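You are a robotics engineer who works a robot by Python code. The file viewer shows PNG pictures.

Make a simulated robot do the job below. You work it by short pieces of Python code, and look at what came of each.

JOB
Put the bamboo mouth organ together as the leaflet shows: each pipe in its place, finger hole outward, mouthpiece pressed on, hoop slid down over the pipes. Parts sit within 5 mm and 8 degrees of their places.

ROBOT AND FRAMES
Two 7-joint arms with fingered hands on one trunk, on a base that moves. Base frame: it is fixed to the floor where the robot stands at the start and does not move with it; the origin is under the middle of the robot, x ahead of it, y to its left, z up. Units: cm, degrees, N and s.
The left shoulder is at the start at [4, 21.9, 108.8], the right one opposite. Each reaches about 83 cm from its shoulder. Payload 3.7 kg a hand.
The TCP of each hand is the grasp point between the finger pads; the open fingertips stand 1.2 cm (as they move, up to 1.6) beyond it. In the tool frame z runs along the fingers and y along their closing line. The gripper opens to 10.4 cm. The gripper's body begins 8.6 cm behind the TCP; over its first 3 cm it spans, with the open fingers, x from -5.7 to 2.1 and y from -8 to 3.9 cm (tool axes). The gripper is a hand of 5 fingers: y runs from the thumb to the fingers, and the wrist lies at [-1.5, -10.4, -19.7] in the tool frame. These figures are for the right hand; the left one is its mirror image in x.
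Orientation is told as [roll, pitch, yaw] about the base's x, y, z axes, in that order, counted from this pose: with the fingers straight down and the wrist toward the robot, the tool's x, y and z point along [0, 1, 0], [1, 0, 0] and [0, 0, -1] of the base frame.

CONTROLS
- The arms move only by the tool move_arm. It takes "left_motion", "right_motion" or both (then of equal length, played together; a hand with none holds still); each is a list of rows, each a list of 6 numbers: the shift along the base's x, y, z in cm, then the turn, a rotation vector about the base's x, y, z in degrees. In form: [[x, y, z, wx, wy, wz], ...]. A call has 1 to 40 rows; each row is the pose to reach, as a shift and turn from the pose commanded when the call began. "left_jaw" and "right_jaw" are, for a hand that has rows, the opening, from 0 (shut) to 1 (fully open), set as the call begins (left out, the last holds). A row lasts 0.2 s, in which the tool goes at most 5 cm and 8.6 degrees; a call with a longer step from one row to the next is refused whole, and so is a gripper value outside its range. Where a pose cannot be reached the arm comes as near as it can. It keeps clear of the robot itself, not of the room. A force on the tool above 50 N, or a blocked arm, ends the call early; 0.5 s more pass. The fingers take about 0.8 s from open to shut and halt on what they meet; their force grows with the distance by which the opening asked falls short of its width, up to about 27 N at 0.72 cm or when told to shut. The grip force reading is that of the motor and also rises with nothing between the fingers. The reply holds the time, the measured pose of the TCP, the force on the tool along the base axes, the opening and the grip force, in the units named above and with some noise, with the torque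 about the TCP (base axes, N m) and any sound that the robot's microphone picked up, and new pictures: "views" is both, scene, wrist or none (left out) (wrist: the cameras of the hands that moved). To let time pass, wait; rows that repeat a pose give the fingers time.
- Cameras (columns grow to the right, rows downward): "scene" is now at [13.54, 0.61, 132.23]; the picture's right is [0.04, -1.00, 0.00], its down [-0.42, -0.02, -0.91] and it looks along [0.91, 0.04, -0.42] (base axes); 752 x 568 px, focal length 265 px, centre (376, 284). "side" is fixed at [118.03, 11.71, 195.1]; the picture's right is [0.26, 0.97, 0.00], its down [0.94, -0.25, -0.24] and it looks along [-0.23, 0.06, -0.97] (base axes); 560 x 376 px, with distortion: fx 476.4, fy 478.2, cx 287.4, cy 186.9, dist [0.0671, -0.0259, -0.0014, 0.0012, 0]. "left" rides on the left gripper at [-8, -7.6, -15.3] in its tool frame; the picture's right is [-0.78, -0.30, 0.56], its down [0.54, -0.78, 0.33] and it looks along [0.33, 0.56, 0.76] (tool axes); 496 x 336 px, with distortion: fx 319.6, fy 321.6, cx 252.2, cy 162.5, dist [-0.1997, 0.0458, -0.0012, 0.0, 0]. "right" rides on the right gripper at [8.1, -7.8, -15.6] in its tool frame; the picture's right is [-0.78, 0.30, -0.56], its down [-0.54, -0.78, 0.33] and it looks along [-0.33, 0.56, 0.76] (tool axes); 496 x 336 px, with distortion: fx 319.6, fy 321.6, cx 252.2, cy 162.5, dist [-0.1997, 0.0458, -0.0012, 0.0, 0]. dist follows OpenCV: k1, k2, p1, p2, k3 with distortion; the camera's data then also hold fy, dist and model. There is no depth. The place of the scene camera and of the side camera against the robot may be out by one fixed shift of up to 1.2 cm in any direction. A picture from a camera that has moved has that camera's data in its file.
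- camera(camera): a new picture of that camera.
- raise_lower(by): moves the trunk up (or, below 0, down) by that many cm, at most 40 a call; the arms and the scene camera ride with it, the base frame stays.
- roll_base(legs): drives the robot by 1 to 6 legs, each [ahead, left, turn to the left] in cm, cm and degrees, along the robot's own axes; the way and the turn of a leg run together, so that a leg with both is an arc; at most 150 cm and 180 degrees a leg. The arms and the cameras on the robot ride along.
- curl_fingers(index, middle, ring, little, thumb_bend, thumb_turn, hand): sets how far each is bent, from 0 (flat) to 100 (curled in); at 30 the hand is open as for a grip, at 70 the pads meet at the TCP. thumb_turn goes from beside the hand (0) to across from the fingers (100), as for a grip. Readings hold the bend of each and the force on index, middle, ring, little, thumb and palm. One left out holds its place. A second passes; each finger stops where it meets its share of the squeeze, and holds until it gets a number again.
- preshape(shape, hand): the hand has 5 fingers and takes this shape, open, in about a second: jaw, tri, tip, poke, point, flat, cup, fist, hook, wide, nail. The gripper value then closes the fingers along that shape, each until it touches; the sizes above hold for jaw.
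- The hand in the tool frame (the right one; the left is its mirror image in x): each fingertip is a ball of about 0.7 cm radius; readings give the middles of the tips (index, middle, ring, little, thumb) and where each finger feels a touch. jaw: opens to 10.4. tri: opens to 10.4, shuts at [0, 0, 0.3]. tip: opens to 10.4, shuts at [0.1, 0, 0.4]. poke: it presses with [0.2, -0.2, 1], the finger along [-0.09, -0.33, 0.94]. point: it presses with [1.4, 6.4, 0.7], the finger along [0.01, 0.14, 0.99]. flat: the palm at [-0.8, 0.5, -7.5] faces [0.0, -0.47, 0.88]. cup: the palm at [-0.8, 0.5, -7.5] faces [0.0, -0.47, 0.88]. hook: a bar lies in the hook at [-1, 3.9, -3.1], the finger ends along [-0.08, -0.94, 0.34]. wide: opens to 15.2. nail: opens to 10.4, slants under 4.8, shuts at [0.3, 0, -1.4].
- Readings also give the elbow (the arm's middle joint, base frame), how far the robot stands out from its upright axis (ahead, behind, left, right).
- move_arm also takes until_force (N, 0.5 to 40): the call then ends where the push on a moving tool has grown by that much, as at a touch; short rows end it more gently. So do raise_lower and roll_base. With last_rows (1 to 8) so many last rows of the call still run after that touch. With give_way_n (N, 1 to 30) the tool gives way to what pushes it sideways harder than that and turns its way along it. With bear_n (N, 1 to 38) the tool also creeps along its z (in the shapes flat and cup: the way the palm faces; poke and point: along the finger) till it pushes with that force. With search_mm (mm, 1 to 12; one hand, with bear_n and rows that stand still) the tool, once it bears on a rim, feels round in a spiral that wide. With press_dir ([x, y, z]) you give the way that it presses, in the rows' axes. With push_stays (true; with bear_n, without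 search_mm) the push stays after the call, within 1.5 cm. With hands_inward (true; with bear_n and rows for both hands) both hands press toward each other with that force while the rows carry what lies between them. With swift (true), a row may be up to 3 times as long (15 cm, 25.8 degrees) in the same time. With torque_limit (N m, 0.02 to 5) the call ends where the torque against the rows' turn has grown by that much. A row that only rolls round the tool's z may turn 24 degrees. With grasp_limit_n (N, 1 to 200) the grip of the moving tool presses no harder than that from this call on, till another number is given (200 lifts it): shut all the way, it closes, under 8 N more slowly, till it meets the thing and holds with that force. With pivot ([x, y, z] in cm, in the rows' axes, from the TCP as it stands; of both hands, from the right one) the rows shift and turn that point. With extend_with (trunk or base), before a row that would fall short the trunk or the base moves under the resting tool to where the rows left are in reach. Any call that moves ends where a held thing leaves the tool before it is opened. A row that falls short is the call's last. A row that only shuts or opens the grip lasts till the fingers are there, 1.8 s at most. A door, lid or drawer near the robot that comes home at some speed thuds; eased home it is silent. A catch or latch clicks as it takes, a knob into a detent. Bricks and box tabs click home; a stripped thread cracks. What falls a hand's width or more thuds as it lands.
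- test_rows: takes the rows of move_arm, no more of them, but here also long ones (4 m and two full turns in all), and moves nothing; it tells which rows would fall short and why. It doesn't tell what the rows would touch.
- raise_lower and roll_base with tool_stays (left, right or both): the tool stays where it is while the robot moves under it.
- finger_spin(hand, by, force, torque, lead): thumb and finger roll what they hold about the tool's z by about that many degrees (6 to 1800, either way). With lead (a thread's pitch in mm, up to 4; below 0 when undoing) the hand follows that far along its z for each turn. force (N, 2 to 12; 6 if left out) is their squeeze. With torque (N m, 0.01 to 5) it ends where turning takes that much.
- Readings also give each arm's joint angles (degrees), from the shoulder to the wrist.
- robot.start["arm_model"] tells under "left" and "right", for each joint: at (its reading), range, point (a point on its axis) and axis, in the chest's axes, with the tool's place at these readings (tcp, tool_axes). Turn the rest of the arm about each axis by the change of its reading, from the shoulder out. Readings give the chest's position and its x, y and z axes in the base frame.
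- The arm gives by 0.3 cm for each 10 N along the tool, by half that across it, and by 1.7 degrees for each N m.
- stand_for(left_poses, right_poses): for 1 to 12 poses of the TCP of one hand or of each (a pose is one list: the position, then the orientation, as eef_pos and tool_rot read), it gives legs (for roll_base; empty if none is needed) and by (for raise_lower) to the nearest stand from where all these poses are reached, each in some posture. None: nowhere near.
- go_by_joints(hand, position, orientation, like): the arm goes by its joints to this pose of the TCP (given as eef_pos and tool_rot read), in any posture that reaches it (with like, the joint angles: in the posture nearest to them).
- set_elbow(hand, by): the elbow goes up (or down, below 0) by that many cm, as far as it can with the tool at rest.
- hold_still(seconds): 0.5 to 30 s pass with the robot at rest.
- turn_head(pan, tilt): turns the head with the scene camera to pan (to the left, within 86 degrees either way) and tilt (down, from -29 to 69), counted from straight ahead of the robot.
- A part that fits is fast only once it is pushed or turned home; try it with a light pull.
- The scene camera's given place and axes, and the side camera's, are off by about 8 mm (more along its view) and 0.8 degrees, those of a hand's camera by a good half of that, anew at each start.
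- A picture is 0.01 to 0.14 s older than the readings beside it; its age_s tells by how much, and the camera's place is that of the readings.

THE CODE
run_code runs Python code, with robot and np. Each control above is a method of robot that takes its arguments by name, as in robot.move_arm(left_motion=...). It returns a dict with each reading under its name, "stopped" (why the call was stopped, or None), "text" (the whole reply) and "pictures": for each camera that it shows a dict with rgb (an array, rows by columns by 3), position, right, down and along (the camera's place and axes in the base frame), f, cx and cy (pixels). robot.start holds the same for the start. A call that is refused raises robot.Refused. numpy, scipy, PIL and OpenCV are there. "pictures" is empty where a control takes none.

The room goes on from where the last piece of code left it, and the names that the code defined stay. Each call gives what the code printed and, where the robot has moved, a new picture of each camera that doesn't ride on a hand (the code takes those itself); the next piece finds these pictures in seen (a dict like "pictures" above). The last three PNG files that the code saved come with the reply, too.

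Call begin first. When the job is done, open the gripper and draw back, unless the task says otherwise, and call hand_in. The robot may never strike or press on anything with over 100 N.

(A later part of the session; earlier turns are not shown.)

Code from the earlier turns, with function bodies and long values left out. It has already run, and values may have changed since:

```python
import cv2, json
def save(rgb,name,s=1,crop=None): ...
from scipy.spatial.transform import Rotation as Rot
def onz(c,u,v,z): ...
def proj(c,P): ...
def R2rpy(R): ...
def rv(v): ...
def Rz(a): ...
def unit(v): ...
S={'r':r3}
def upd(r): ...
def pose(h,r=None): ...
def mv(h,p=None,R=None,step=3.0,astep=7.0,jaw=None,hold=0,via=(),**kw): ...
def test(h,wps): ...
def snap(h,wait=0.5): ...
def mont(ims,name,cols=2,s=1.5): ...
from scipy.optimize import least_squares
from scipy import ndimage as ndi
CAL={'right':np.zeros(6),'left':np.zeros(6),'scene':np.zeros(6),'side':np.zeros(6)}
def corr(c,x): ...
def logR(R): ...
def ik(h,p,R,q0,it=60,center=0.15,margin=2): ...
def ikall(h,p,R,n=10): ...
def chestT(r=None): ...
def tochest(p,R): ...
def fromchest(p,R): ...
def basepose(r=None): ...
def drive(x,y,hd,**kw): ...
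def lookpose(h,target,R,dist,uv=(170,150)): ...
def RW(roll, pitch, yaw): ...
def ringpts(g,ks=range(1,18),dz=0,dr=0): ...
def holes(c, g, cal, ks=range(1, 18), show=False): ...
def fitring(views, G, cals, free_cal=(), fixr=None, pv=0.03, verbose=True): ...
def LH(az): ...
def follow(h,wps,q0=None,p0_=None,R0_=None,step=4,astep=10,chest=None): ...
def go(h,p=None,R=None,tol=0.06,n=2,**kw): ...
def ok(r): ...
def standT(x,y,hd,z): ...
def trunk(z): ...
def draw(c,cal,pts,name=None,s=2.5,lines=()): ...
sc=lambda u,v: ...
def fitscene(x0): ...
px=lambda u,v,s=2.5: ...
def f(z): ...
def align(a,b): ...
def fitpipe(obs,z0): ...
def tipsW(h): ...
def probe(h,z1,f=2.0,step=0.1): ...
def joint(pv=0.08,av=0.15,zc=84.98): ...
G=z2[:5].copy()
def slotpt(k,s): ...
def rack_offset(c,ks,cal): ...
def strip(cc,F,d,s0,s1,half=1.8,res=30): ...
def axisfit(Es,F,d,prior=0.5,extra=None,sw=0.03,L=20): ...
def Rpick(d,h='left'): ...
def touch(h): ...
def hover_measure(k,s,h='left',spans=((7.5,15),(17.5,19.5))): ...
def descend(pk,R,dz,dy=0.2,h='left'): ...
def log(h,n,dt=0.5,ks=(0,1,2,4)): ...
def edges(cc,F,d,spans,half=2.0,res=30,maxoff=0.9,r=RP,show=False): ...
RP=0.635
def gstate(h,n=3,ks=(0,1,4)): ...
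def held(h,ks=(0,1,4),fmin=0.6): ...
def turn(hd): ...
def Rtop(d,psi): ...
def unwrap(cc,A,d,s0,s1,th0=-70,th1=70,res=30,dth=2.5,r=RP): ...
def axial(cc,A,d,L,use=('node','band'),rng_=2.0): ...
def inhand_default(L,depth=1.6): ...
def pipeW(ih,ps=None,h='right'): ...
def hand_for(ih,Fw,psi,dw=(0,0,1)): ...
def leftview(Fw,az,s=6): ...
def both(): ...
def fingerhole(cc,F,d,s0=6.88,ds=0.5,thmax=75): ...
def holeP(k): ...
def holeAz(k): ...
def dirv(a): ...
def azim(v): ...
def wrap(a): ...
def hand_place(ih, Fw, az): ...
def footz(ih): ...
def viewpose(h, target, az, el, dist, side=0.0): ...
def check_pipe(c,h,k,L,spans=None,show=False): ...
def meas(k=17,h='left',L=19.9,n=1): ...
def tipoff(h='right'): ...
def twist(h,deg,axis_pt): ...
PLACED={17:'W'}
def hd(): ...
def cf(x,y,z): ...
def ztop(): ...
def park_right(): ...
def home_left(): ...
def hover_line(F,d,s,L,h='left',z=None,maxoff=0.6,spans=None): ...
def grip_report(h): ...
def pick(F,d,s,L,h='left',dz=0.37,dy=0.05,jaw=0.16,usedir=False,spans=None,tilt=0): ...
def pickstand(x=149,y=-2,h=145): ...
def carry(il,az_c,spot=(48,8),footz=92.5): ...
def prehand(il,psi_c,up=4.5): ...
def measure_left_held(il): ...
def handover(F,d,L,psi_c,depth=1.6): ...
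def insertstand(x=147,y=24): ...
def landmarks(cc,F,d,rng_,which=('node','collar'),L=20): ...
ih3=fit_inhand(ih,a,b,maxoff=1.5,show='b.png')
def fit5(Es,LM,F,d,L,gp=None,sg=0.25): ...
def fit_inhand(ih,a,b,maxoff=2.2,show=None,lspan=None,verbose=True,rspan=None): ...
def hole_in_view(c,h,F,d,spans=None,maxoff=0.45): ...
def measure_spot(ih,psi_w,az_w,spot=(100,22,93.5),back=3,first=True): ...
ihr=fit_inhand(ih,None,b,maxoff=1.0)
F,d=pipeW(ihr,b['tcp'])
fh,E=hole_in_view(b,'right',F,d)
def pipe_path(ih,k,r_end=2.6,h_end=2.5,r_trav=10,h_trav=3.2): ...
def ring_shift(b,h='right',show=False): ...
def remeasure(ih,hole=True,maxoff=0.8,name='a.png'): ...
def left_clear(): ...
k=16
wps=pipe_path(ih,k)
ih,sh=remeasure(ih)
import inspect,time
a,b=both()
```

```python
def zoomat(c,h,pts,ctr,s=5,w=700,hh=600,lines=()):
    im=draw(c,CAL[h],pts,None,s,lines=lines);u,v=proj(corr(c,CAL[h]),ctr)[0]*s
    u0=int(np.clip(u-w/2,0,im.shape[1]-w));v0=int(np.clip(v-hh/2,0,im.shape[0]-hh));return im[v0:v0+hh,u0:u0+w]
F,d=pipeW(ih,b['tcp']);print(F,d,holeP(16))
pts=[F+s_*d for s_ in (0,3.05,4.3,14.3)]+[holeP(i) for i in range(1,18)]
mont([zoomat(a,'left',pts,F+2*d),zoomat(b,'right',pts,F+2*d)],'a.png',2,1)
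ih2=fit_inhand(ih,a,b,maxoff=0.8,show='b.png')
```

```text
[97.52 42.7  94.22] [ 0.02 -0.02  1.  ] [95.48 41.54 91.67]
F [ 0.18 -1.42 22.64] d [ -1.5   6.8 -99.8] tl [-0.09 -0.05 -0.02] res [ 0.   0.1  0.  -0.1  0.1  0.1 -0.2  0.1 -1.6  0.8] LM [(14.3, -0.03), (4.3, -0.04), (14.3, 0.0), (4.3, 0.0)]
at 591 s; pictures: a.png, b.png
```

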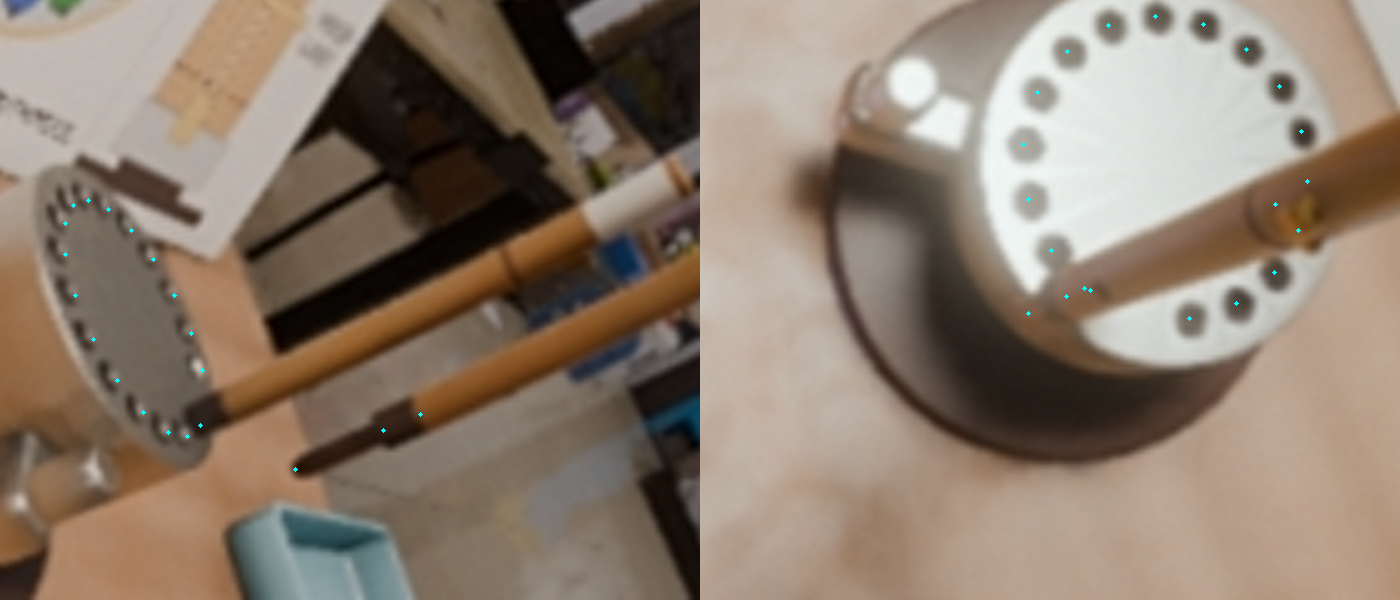

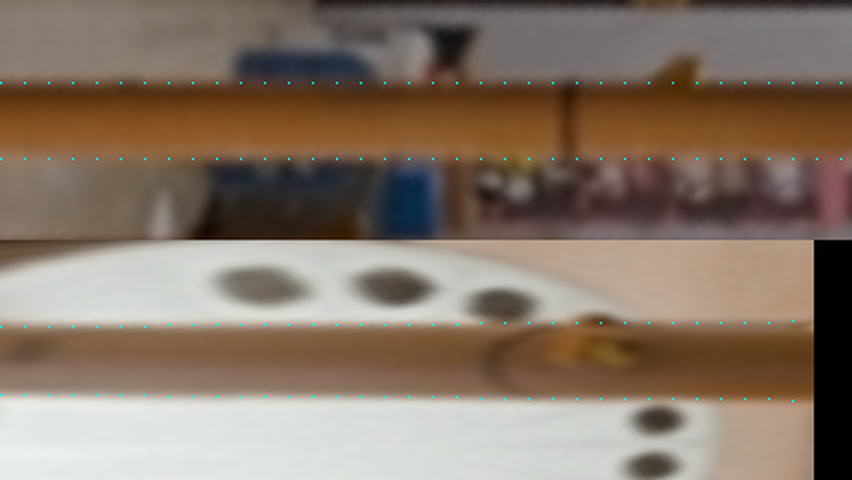

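```python
ih2['u']=ih['u'];ih=ih2
def over(ih,k,sh,z=0.7,look=True):
    p,R=hand_place(ih,holeP(k)+np.array([sh[0],sh[1],z]),holeAz(k))
    r=mv('right',p,R,step=0.5,astep=2,until_force=2.5,hold=1)
    if r['stopped']: raise RuntimeError('touch on the way in')
    go('right',p,R,tol=0.04,n=2)
    if look:
        a,b=both();F,d=pipeW(ih,b['tcp']);pts=[F+s_*d for s_ in (0,3.05,4.3,14.3)]+[holeP(i) for i in range(1,18)]
        mont([zoomat(a,'left',pts,F+2*d),zoomat(b,'right',pts,F+2*d)],'a.png',2,1)
        print('foot',F-holeP(k));return a,b
a,b=over(ih,16,sh)
ih3=fit_inhand(ih,a,b,maxoff=0.5)
```

```text
foot [-0.08 -0.16  0.64]
F [ 0.35 -1.61 22.61] d [ -1.6   6.9 -99.7] tl [-0.41 -0.06  0.01] res [ 0.   0.2  0.  -0.1 -0.1 -0.1  0.1 -0.5  1.2] LM [(14.3, 0.0), (4.3, 0.0), (14.3, 0.0)]
at 595 s; pictures: scene, side, a.png
```

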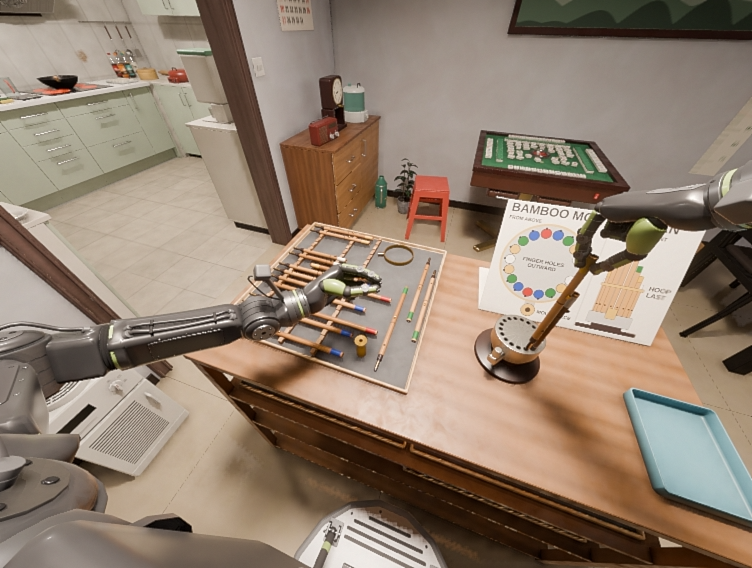

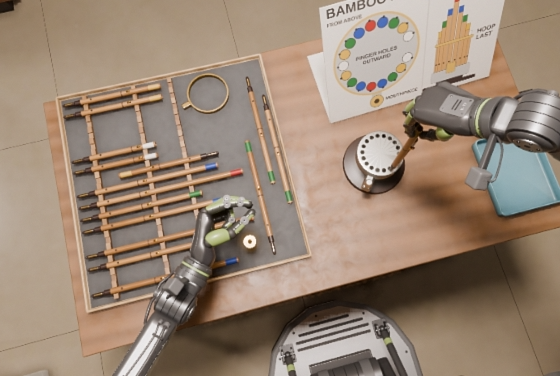

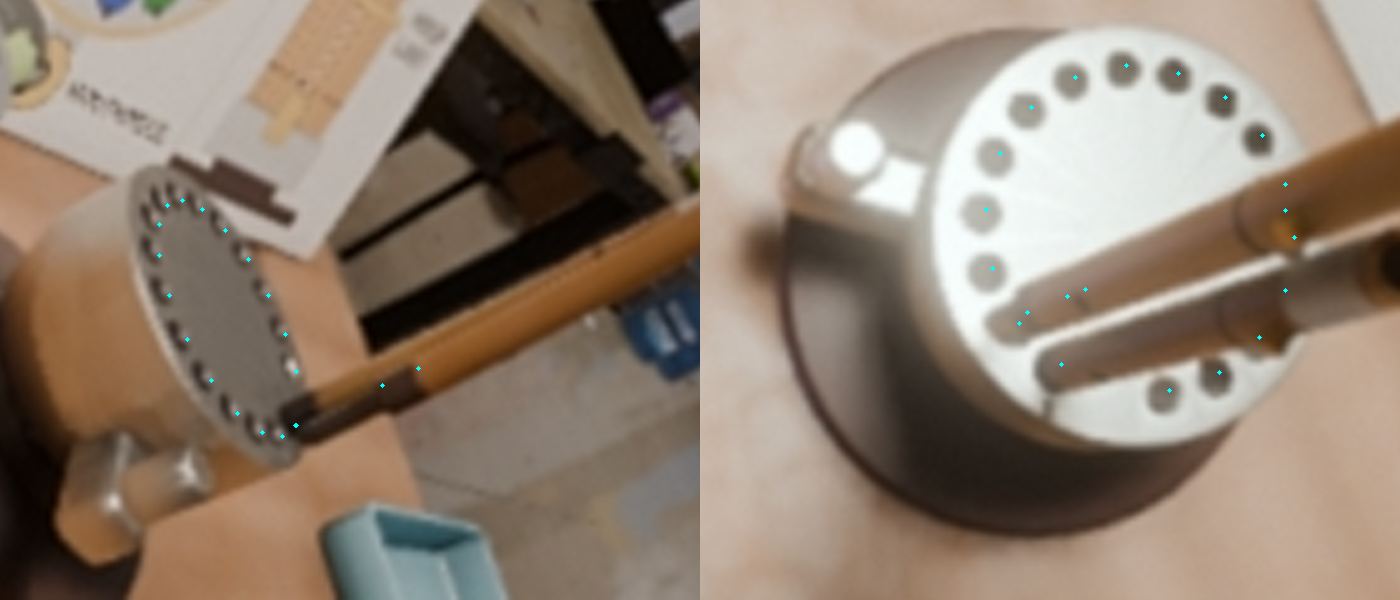

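```python
for i in range(3):
    b=snap('right');i4=fit_inhand(ih,None,b,maxoff=0.35);F,d=pipeW(i4,b['tcp']);s2,_=ring_shift(b)
    print('rel',F-holeP(16)-s2,'lean',np.degrees(d[:2]))
```

```text
F [ 0.7  -1.61 22.61] d [ -3.8   7.6 -99.6] tl [0. 0. 0.] res [ 0.  -0.1  0. ] LM [(14.3, 0.0)]
ring shift [0.15 0.06 0.  ] n 12 of 13
rel [ 0.25 -0.49  0.65] lean [-0.97  0.86]
F [ 0.69 -1.59 22.61] d [ -3.8   7.6 -99.6] tl [0. 0. 0.] res [ 0. -0.  0.] LM [(14.3, 0.0)]
ring shift [0.15 0.06 0.  ] n 12 of 13
rel [ 0.24 -0.49  0.65] lean [-0.93  0.88]
F [ 0.72 -1.59 22.61] d [ -3.9   7.5 -99.6] tl [0. 0. 0.] res [-0.  0.  0.] LM [(14.3, 0.0)]
ring shift [0.15 0.06 0.  ] n 12 of 13
rel [ 0.25 -0.51  0.66] lean [-0.96  0.94]
at 597 s; pictures: scene, side
```

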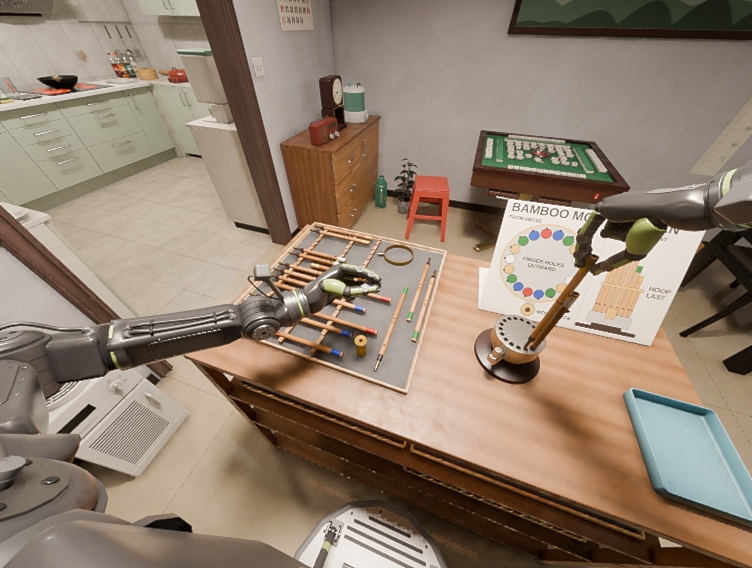

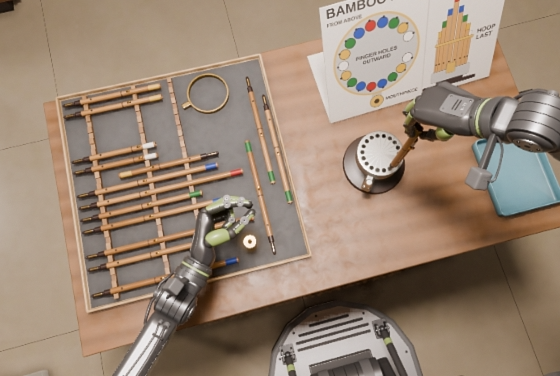

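```python
print('right cam az',azim(b['position']-holeP(16)))
p,R=viewpose('left',holeP(16)+[0,0,3],305,25,30)
print(p,R2rpy(R),test('left',[(p,R)])['text'][:300])
print(pose('left')[0],S['r']['left_elbow'])
```

```text
right cam az 356.2826890648248
[94.78 28.3  99.58] [ -0.   -37.24 125.  ] every row is in reach
left fingertips at the last pose, as now bent (base frame): [[94.9, 29.4, 99.6], [93.5, 28.5, 99.6], [95.0, 23.6, 103.4], [94.3, 22.6, 103.9], [95.1, 27.8, 98.6]]
[ 98.96   9.13 102.72] [135.03, -26.19, 109.61]
at 597 s; pictures: scene, side
```

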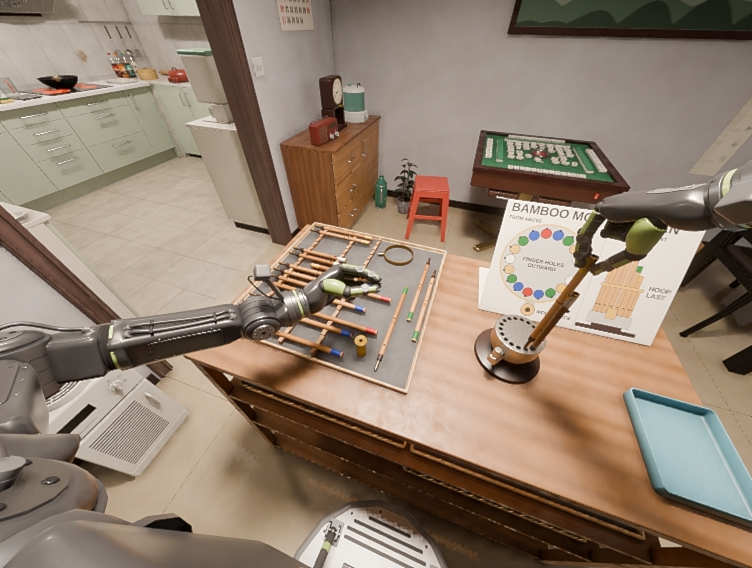

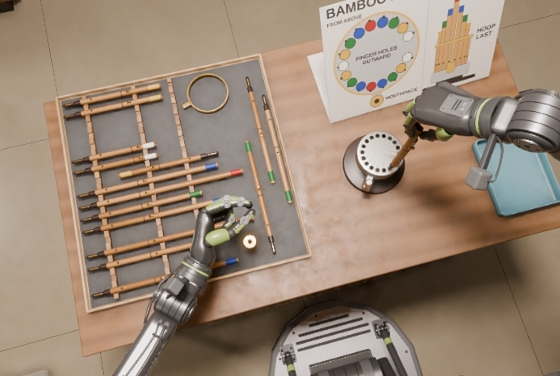

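```python
p,R=viewpose('left',holeP(16)+[0,0,3],280,28,30)
print(test('left',[(p,R)])['text'][:300])
ok(go('left',p,R,tol=0.5,step=2.5,astep=5))
print(S['r']['left_elbow'])
a,b=both();F,d=pipeW(ih,b['tcp']);pts=[F+s_*d for s_ in (0,3.05,4.3,14.3)]+[holeP(i) for i in range(1,18)]
mont([zoomat(a,'left',pts,F+2*d),zoomat(b,'right',pts,F+2*d)],'a.png',2,1)
im,n,v,D=strip(corr(a,CAL['left']),F,d,-2,9,2.5,40);im2,_,_,_=strip(corr(b,CAL['right']),F,d,-2,9,2.5,40)
mont([im,im2],'b.png',1,2)
print(ring_shift(a,'left')[0])
```

```text
every row is in reach
left fingertips at the last pose, as now bent (base frame): [[89.9, 31.1, 100.1], [88.2, 30.8, 100.1], [87.4, 26.0, 104.1], [86.4, 25.3, 104.6], [89.3, 29.5, 99.2]]
[113.58, -8.04, 118.12]
ring shift [ 0.19 -0.17  0.  ] n 15 of 16
[ 0.19 -0.17  0.  ]
at 603 s; pictures: scene, side, a.png, b.png
```

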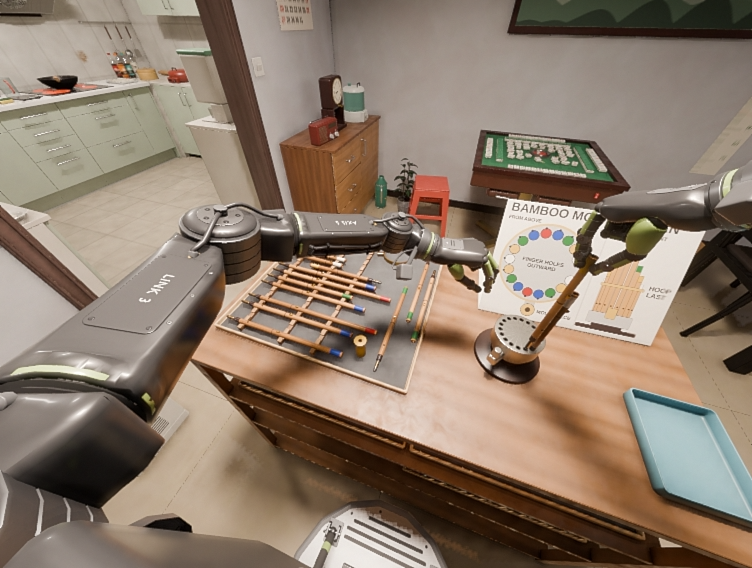

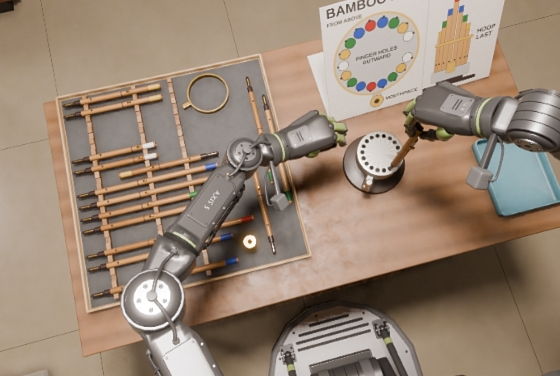

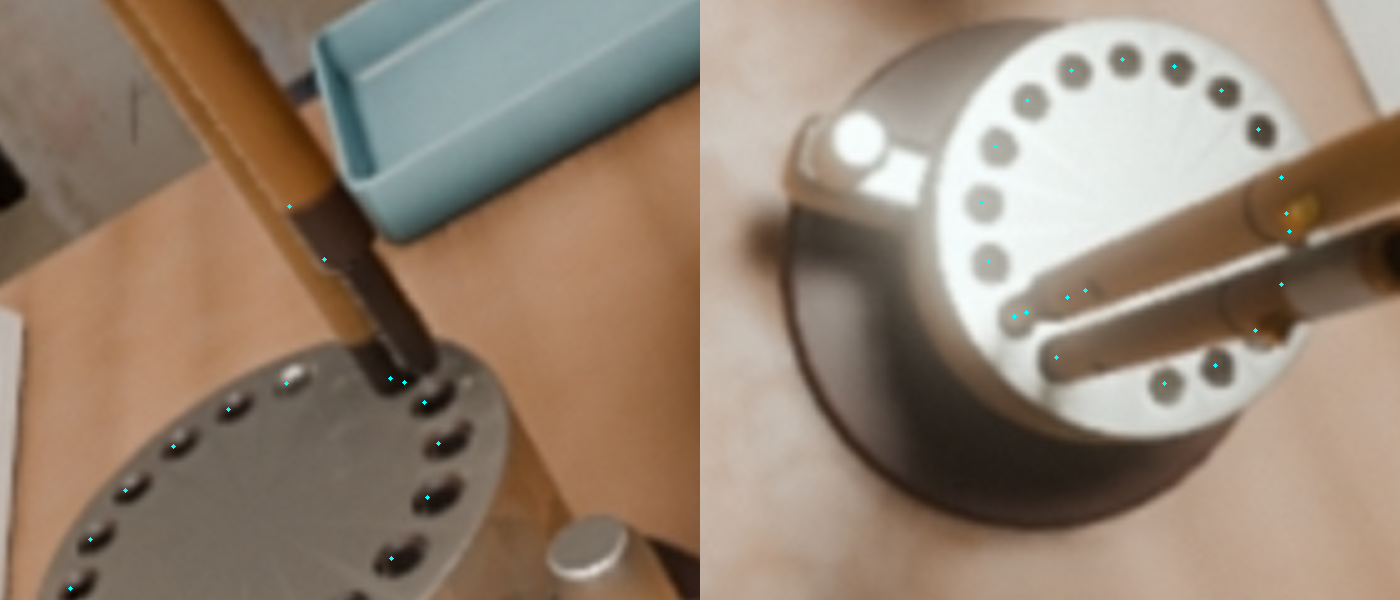

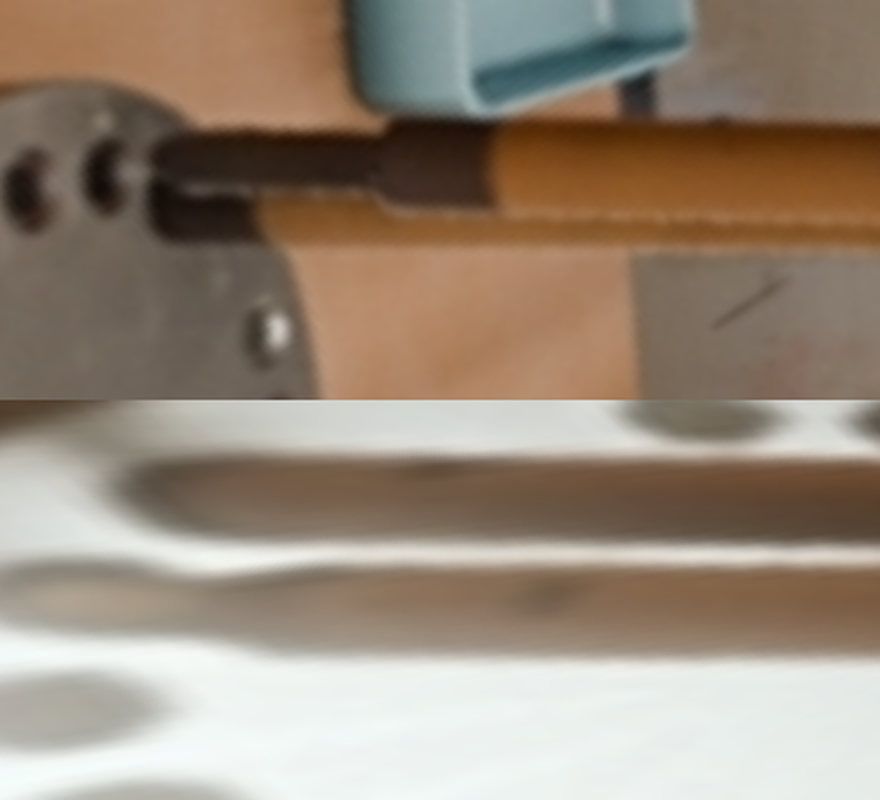

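```python
def pegfit(cc,F,d,maxoff=0.9,res=40,s_peg=(1.5,2.7),s_col=(3.3,3.9)):
    half=2.2;im,n,v,D=strip(cc,F,d,-2,6,half,res)
    red=np.log(im[...,0].astype(float)+10);ss=-2+np.arange(im.shape[1])/res;o=-half+np.arange(im.shape[0])/res
    lab=cv2.cvtColor(im,cv2.COLOR_RGB2LAB).astype(float)
    oo=np.arange(-maxoff,maxoff,0.01);sc=0
    for (s0,s1),r in ((s_peg,0.40),(s_col,0.60)):
        m=(ss>=s0)&(ss<=s1);pr=ndi.gaussian_filter1d(red[:,m].mean(1),2.0,order=1)*res
        e1=-np.interp(oo-r,o,pr);e2=np.interp(oo+r,o,pr)
        sc=sc+np.sqrt(np.clip(e1,0.05,None))+np.sqrt(np.clip(e2,0.05,None))
    i=np.argmax(sc);off=oo[i]
    im=im.copy()
    for (s0,s1),r in ((s_peg,0.40),(s_col,0.60)):
        for s_ in np.arange(s0,s1,0.2):
            for sg in (-1,1): cv2.circle(im,(int((s_+2)*res),int(round((half+off+sg*r)*res))),0,(0,255,255),-1)
    P=F+2.7*d+off*n
    return dict(cam=cc['position'],P=P,n=n,off=off,score=sc[i],im=im)
def ring_sh(b,h,extra=()):
    ks=[k_ for k_ in range(1,18) if k_ not in PLACED]
    H=holes(b,G,CAL[h],ks=ks);cc=corr(b,CAL[h])
    D=np.array([onz(cc,*H[k_],G[2])-holeP(k_) for k_ in H])
    if len(D)==0: return None,0
    m=np.median(D,0);good=np.linalg.norm(D-m,axis=1)<0.12
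    return (D[good].mean(0),int(good.sum())) if good.any() else (None,0)
def footrel(ih,k,shl=None,shr=None,useleft=True,name='a.png'):
    a,b=both();F,d=pipeW(ih,b['tcp']);ca=corr(a,CAL['left']);cb=corr(b,CAL['right']);L=ih['L']
    nl=nr=0
    if shl is None: shl,nl=ring_sh(a,'left')
    if shr is None: shr,nr=ring_sh(b,'right')
    if shl is None: shl=np.zeros(3)
    if shr is None: shr=np.zeros(3)
    sgp=ih['F'][2]-0.35;gp=F+sgp*d
    Er=edges(cb,F,d,[(4.8,min(L-5.5,20))],maxoff=0.6,show=True)
    pg=pegfit(ca,F+shl-shr,d)
    # unknown foot shift (x,y) about the grip point, in the right camera's frame of reference
    def ax(z):
        F2=F+np.array([z[0],z[1],0]);return F2,unit(gp-F2)
    def f(z):
        F2,d2=ax(z)
        return [(F2+Er['sa']*d2-Er['cam'])@Er['N'],(F2+2.7*d2+shl-shr-pg['P'])@pg['n'],0.05*z[0],0.05*z[1]]
    z=least_squares(f,np.zeros(2)).x;F2,d2=ax(z)
    out=dict(ih);p,R=b['tcp'];out['F']=R.T@(F2-p);out['d']=R.T@d2;out['u']=unit(ih['u']-(ih['u']@out['d'])*out['d'])
    rel=F2-holeP(k)-shr
    print('rel',rel,'moved',z,'shl',shl[:2],nl,'shr',shr[:2],nr,'peg %.2f sc %.1f'%(pg['off'],pg['score']),'lean',np.degrees(d2[:2]))
    if name:
        hp=np.array([holeP(i) for i in range(1,18)]);fp=np.array([F2+s_*d2 for s_ in (0,3.05,4.3)])
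        A=zoomat(a,'left',list(hp+shl)+list(fp+shl-shr),F+1*d,s=4,w=420,hh=400);B=zoomat(b,'right',list(hp+shr)+list(fp),F+1*d,s=4,w=420,hh=400)
        C=np.zeros((400,420,3),np.uint8);C[:pg['im'].shape[0],:pg['im'].shape[1]]=pg['im'];e=Er['im'][:200,:420];C[200:200+e.shape[0],:e.shape[1]]=e
        mont([A,B,C],name,3,1)
    S['a']=a;S['b']=b
    return out,rel,shr
ih,rel,sh=footrel(ih,16)
ih,rel,sh=footrel(ih,16)
log('right',1,ks=(0,1,4))
```

```text
rel [ 0.27 -0.25  0.57] moved [ 0.36 -0.2 ] shl [ 0.19 -0.18] 15 shr [-0.05  0.08] 12 peg -0.28 sc 7.2 lean [-0.74  0.76]
rel [ 0.24 -0.08  0.57] moved [-0.03  0.17] shl [ 0.19 -0.17] 15 shr [-0.05  0.08] 12 peg 0.00 sc 7.0 lean [-0.66  0.32]
604.3 ff [9.1, 10.3, 0.0, 0.1, 9.2, 0.1] b [70, 70, 100, 100, 66, 100] tips [[0.56, 0.4], [0.59, 0.44], [-1.12, 0.17]] touch [[0.51, 0.4, 0.4], [-0.54, 0.32, 0.37], [0.02, -0.61, 0.28]] g 10.6 o 0.46
at 604 s; pictures: scene, side, a.png
```

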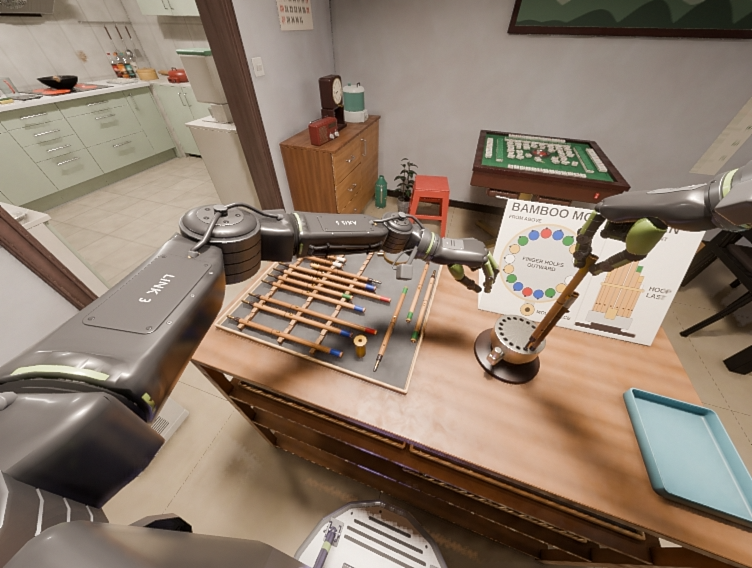

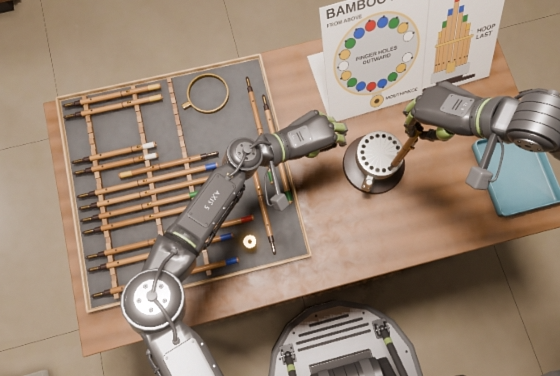

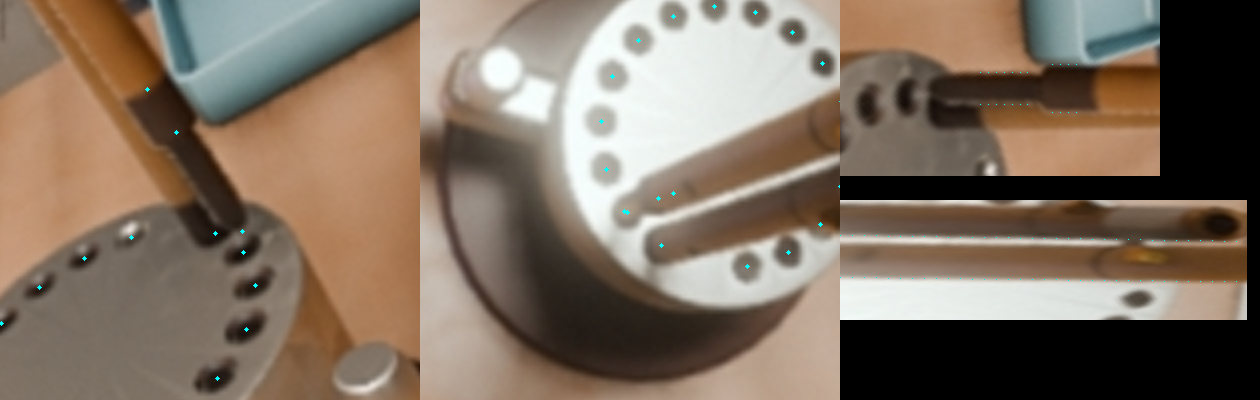

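```python
src=inspect.getsource(edges)
src=src.replace("    bam=ndi.uniform_filter1d(bam,int(res*1.1),axis=0)\n","    ins=np.clip(((f_[...,0]-f_[...,2])/f_[...,0]-0.08)/0.15,0,1)\n    bam=ndi.uniform_filter1d(bam,int(res*1.1),axis=0)\n")
src=src.replace("for rr in (r*0.92,r*0.98,r*1.04):","for rr in (r*0.92,r*0.97,r*1.02):")
src=src.replace("sc_=np.sqrt(e1*e2)*bm","sc_=np.sqrt(e1*e2*(0.3+samp(A-rr+0.12,B-rr+0.12,ins))*(0.3+samp(A+rr-0.12,B+rr-0.12,ins)))*bm")
src=src.replace("f=np.arange(-0.09,0.0901,0.006)","f=np.arange(-0.06,0.0601,0.006)")
edges_old=edges
import linecache
def define(src,name):
    fn='<def %s %d>'%(name,time.time()*1000);linecache.cache[fn]=(len(src),None,src.splitlines(True),fn);exec(compile(src,fn,'exec'),globals())
define(src,'edges')
for i in range(2): ih,rel,sh=footrel(ih,16)
p,R=pose('right');mv('right',p-[rel[0],rel[1],0],R,step=0.2,hold=1)
ih,rel,sh=footrel(ih,16)
```

```text
rel [ 0.28 -0.24  0.57] moved [ 0.04 -0.17] shl [ 0.19 -0.17] 15 shr [-0.05  0.08] 12 peg -0.01 sc 7.1 lean [-0.77  0.75]
rel [ 0.28 -0.25  0.57] moved [ 0.   -0.01] shl [ 0.19 -0.18] 15 shr [-0.05  0.08] 12 peg 0.00 sc 6.9 lean [-0.77  0.76]
rel [0.09 0.18 0.63] moved [0.3  0.24] shl [ 0.19 -0.17] 15 shr [0.19 0.07] 13 peg -0.30 sc 7.3 lean [-1.85 -0.11]
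at 607 s; pictures: scene, side, a.png
```

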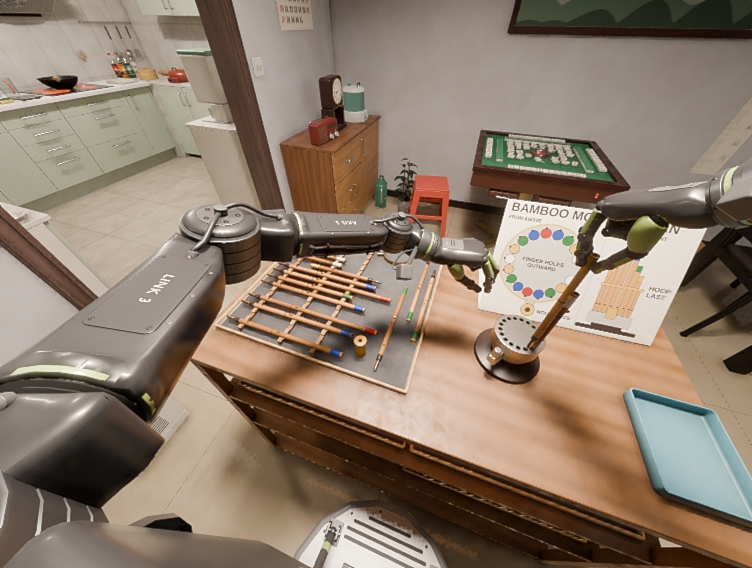

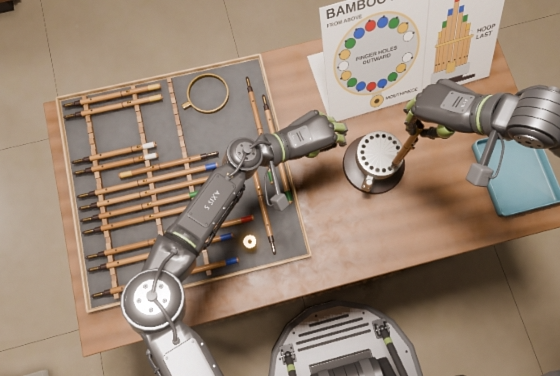

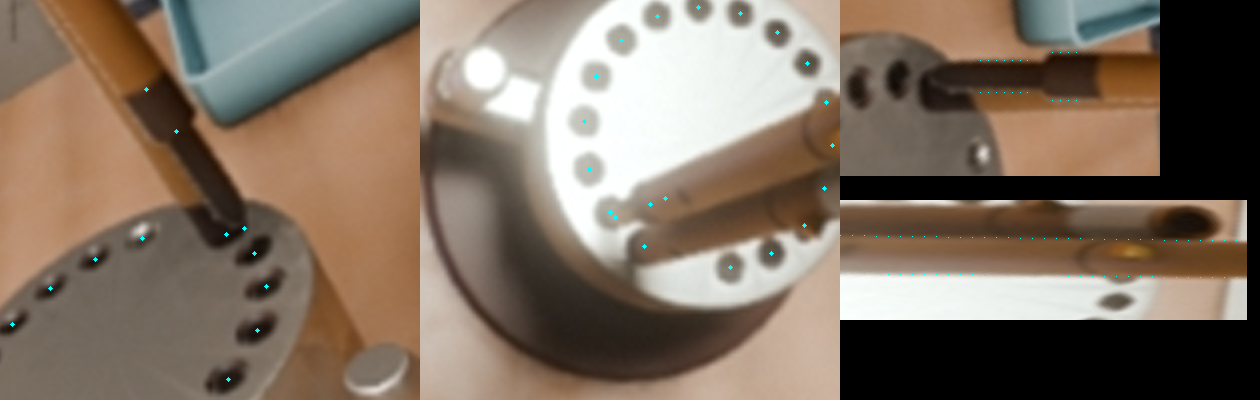

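```python
def descend(ih,k,to,shift=(0,0),f=2.5,step=0.25):
    p,R=pose('right');z=(pipeW(ih)[0]-holeP(k))[2]
    r=mv('right',p+[shift[0],shift[1],to-z],R,step=step,until_force=f,hold=1)
    print('foot',pipeW(ih)[0]-holeP(k),'F',r['right_contact_force'],'ff',r['right_finger forces']);return r
descend(ih,16,-0.8,(-0.04,-0.1))
ih2,rel,sh=footrel(ih,16)
```

```text
foot [ 0.19  0.19 -0.71] F [0.5, 0.4, 0.4] ff [9.1, 10.3, 0.0, 0.0, 9.3, 0.0]
rel [ 0.02  0.09 -0.69] moved [-0.06 -0.  ] shl [ 0.18 -0.17] 15 shr [0.12 0.08] 13 peg 0.05 sc 6.3 lean [-1.7 -0.1]
at 610 s; pictures: scene, side, a.png
```

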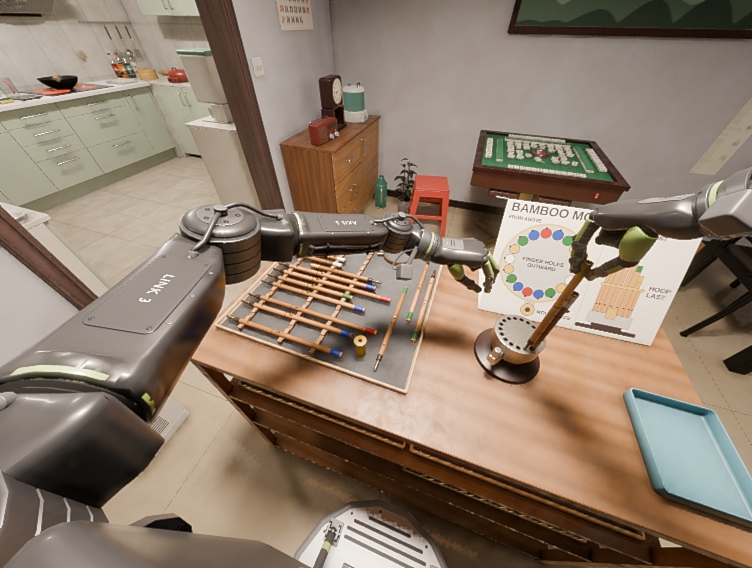

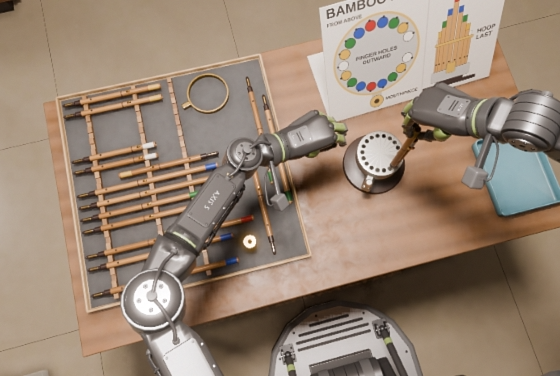

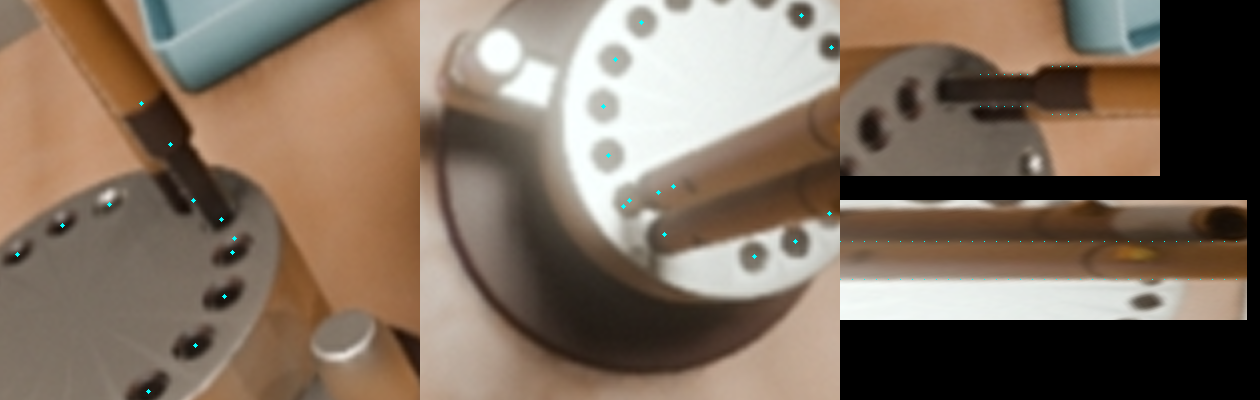

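```python
ih=ih2
def gripW(ih):
    F,d=pipeW(ih);return F+(ih['F'][2]-0.35)*d
def straighten(ih,k,sh):
    g=gripW(ih);return (holeP(k)+0.5*np.array(sh)-g)[:2]
descend(ih,16,-2.4,straighten(ih,16,sh))
b=snap('right');fh,E=check_pipe(b,'right',16,23.9)
mont([E['im'],fh['im']],'a.png',2,2)
```

```text
foot [ 0.8   0.06 -2.38] F [0.9, -0.6, 0.4] ff [9.3, 10.3, 0.0, 0.1, 9.4, 0.0]
k 16 az err -11.3 th 4 s 7.61 c 0.09 lean 0.3 off [-0.    0.04] w [0.66 0.66]
at 612 s; pictures: scene, side, a.png
```

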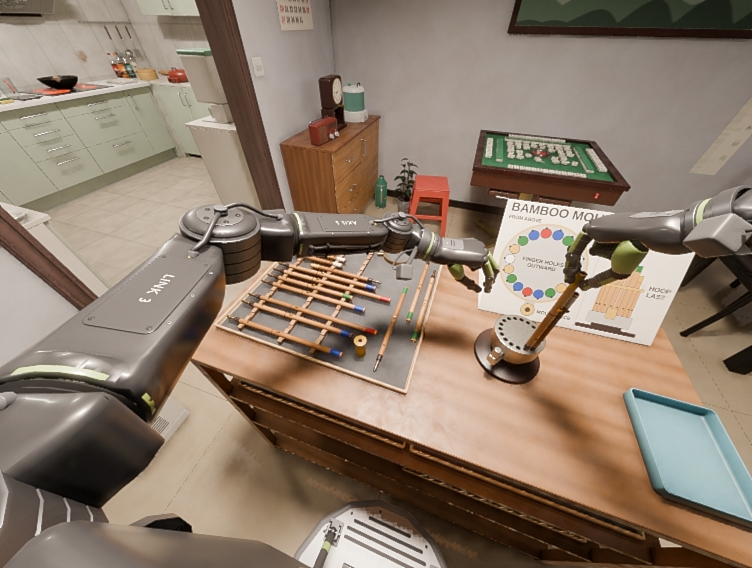

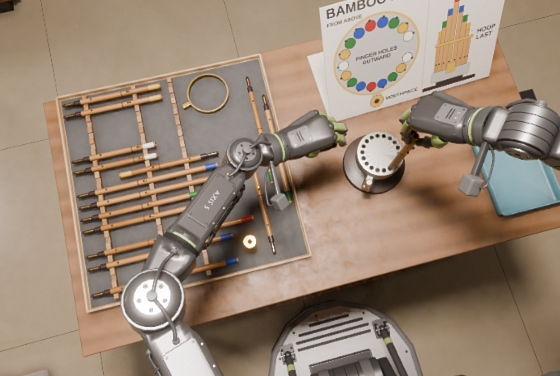

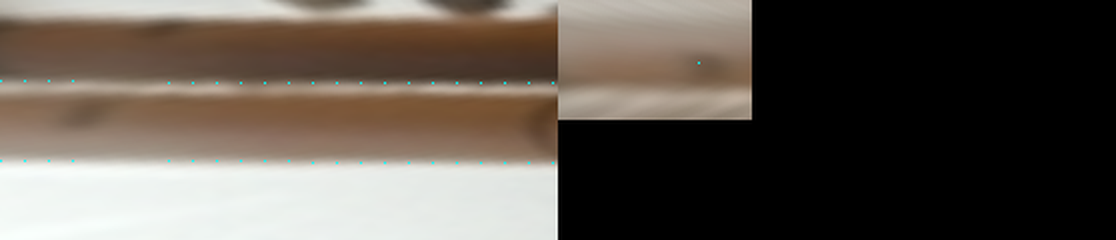

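```python
descend(ih,16,-3.2,f=2.0,step=0.15)
def goview(h,k,az=None,el=20,dist=28,z=4.5,side=0.0,step=3,astep=6):
    az=holeAz(k) if az is None else az
    p,R=viewpose(h,holeP(k)+[0,0,z],az,el,dist,side)
    p0,R0=pose(h);a0=azim(p0-G[:3]);a1=azim(p-G[:3]);da=wrap(a1-a0);r0=np.linalg.norm((p0-G[:3])[:2]);r1=np.linalg.norm((p-G[:3])[:2])
    n=int(abs(da)/25)+1;w=Rot.from_matrix(R@R0.T).as_rotvec(degrees=True);via=[]
    for i in range(1,n):
        t=i/n;q=G[:3]+max(r0*(1-t)+r1*t,15)*dirv(a0+da*t);q[2]=p0[2]*(1-t)+p[2]*t;via.append((q,rv(w*t)@R0))
    t=test(h,via+[(p,R)])['text'].split('\n')[0]
    if not t.startswith('every'): raise RuntimeError(t)
    return ok(go(h,p,R,via=via,tol=0.6,step=step,astep=astep))
p,R=viewpose('left',holeP(16)+[0,0,4.5],350,20,28);print(p,test('left',[(p,R)])['text'][:300])
print(S['r']['right_elbow'],S['r']['left_elbow'])
```

```text
foot [ 0.85  0.17 -3.13] F [-0.9, 1.0, 1.4] ff [9.3, 10.6, 0.0, 0.0, 9.7, 0.0]
[102.88  31.94  99.47] every row is in reach
left fingertips at the last pose, as now bent (base frame): [[102.2, 33.0, 99.8], [101.9, 31.3, 99.8], [106.6, 28.8, 103.1], [107.0, 27.6, 103.6], [103.4, 31.9, 98.7]]
[124.62, 71.29, 127.44] [113.58, -8.04, 118.12]
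at 614 s; pictures: scene, side
```

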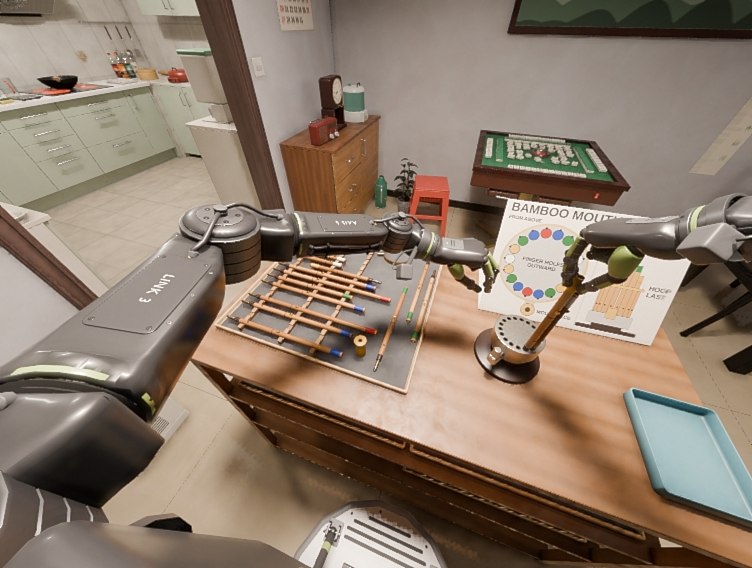

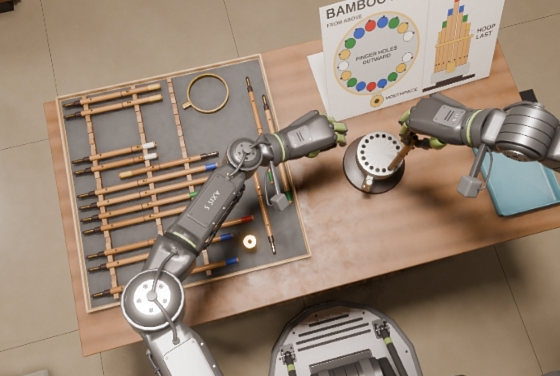

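```python
goview('left',16,az=355)
e=meas(16,'left',23.9);e2=meas(17,'left',19.9)
def showk(k,h='left',name='a.png',s=3):
    c=S['c'];return zoomat(c,h,[],holeP(k)+[0,0,5],s=s,w=800,hh=700)
save(showk(16),'a.png')
b=snap('right');check_pipe(b,'right',16,23.9);
```

```text
k 16 az err -4.5 th 13 s 7.01 c 0.77 lean 0.1 off [0.13 0.15] w [0.66 0.64]
k 17 az err -2.3 th 38 s 7.04 c 0.62 lean 0.1 off [0.16 0.17] w [0.55 0.58]
k 16 az err -4.2 th 12 s 7.06 c 0.17 lean 0.1 off [-0.01  0.01] w [0.67 0.66]
at 620 s; pictures: scene, side, a.png
```

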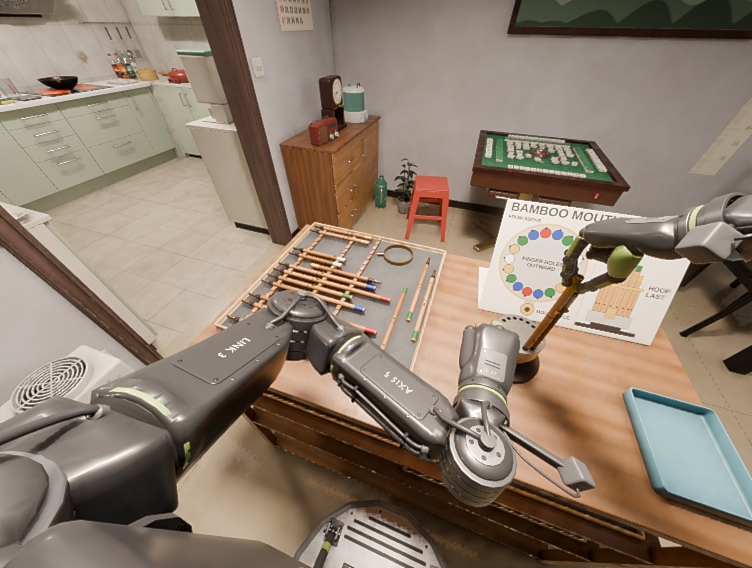

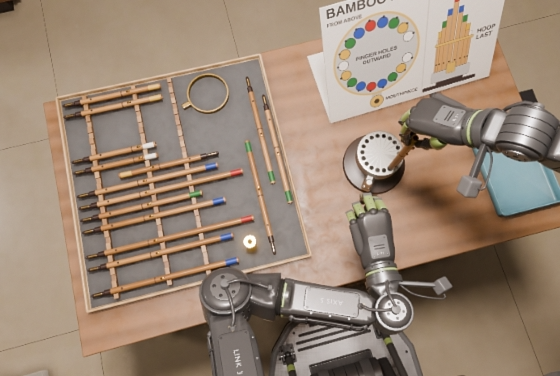

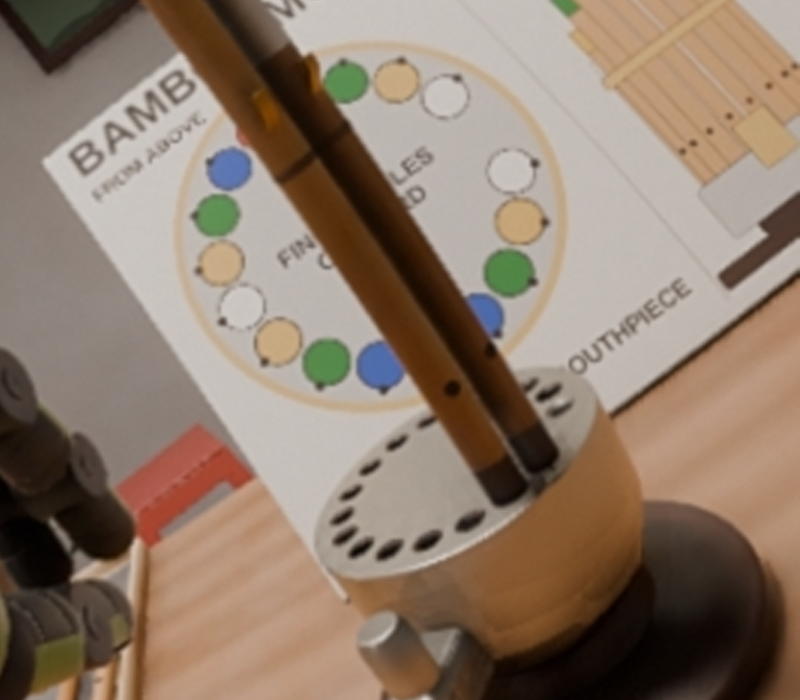

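```python
twist('right',5.5,gripW(ih));e=meas(16,'left',23.9)
def release(jaw=0.19,up=4.5):
    upd(robot.move_arm(right_motion=[[0,0,0,0,0,0]]*3,right_jaw=jaw))
    print('after opening',S['r']['right_finger forces'],S['r']['right_opening'])
    p,R=pose('right');r=mv('right',p+[0,0,up],R,step=0.8,until_force=4)
    return r
if abs(e)<2.5:
    release();e=meas(16,'left',23.9);meas(17,'left',19.9);save(showk(16),'a.png')
```

```text
k 16 az err -0.4 th 17 s 7.01 c 0.80 lean 0.1 off [0.14 0.16] w [0.65 0.66]
after opening [0.0, 0.0, 0.0, 0.1, 0.1, 0.0] 1.98
k 16 az err 0.4 th 18 s 7.03 c 0.83 lean 0.1 off [0.14 0.15] w [0.66 0.64]
k 17 az err -3.1 th 37 s 7.04 c 0.62 lean 0.0 off [0.16 0.16] w [0.56 0.58]
at 627 s; pictures: scene, side, a.png
```

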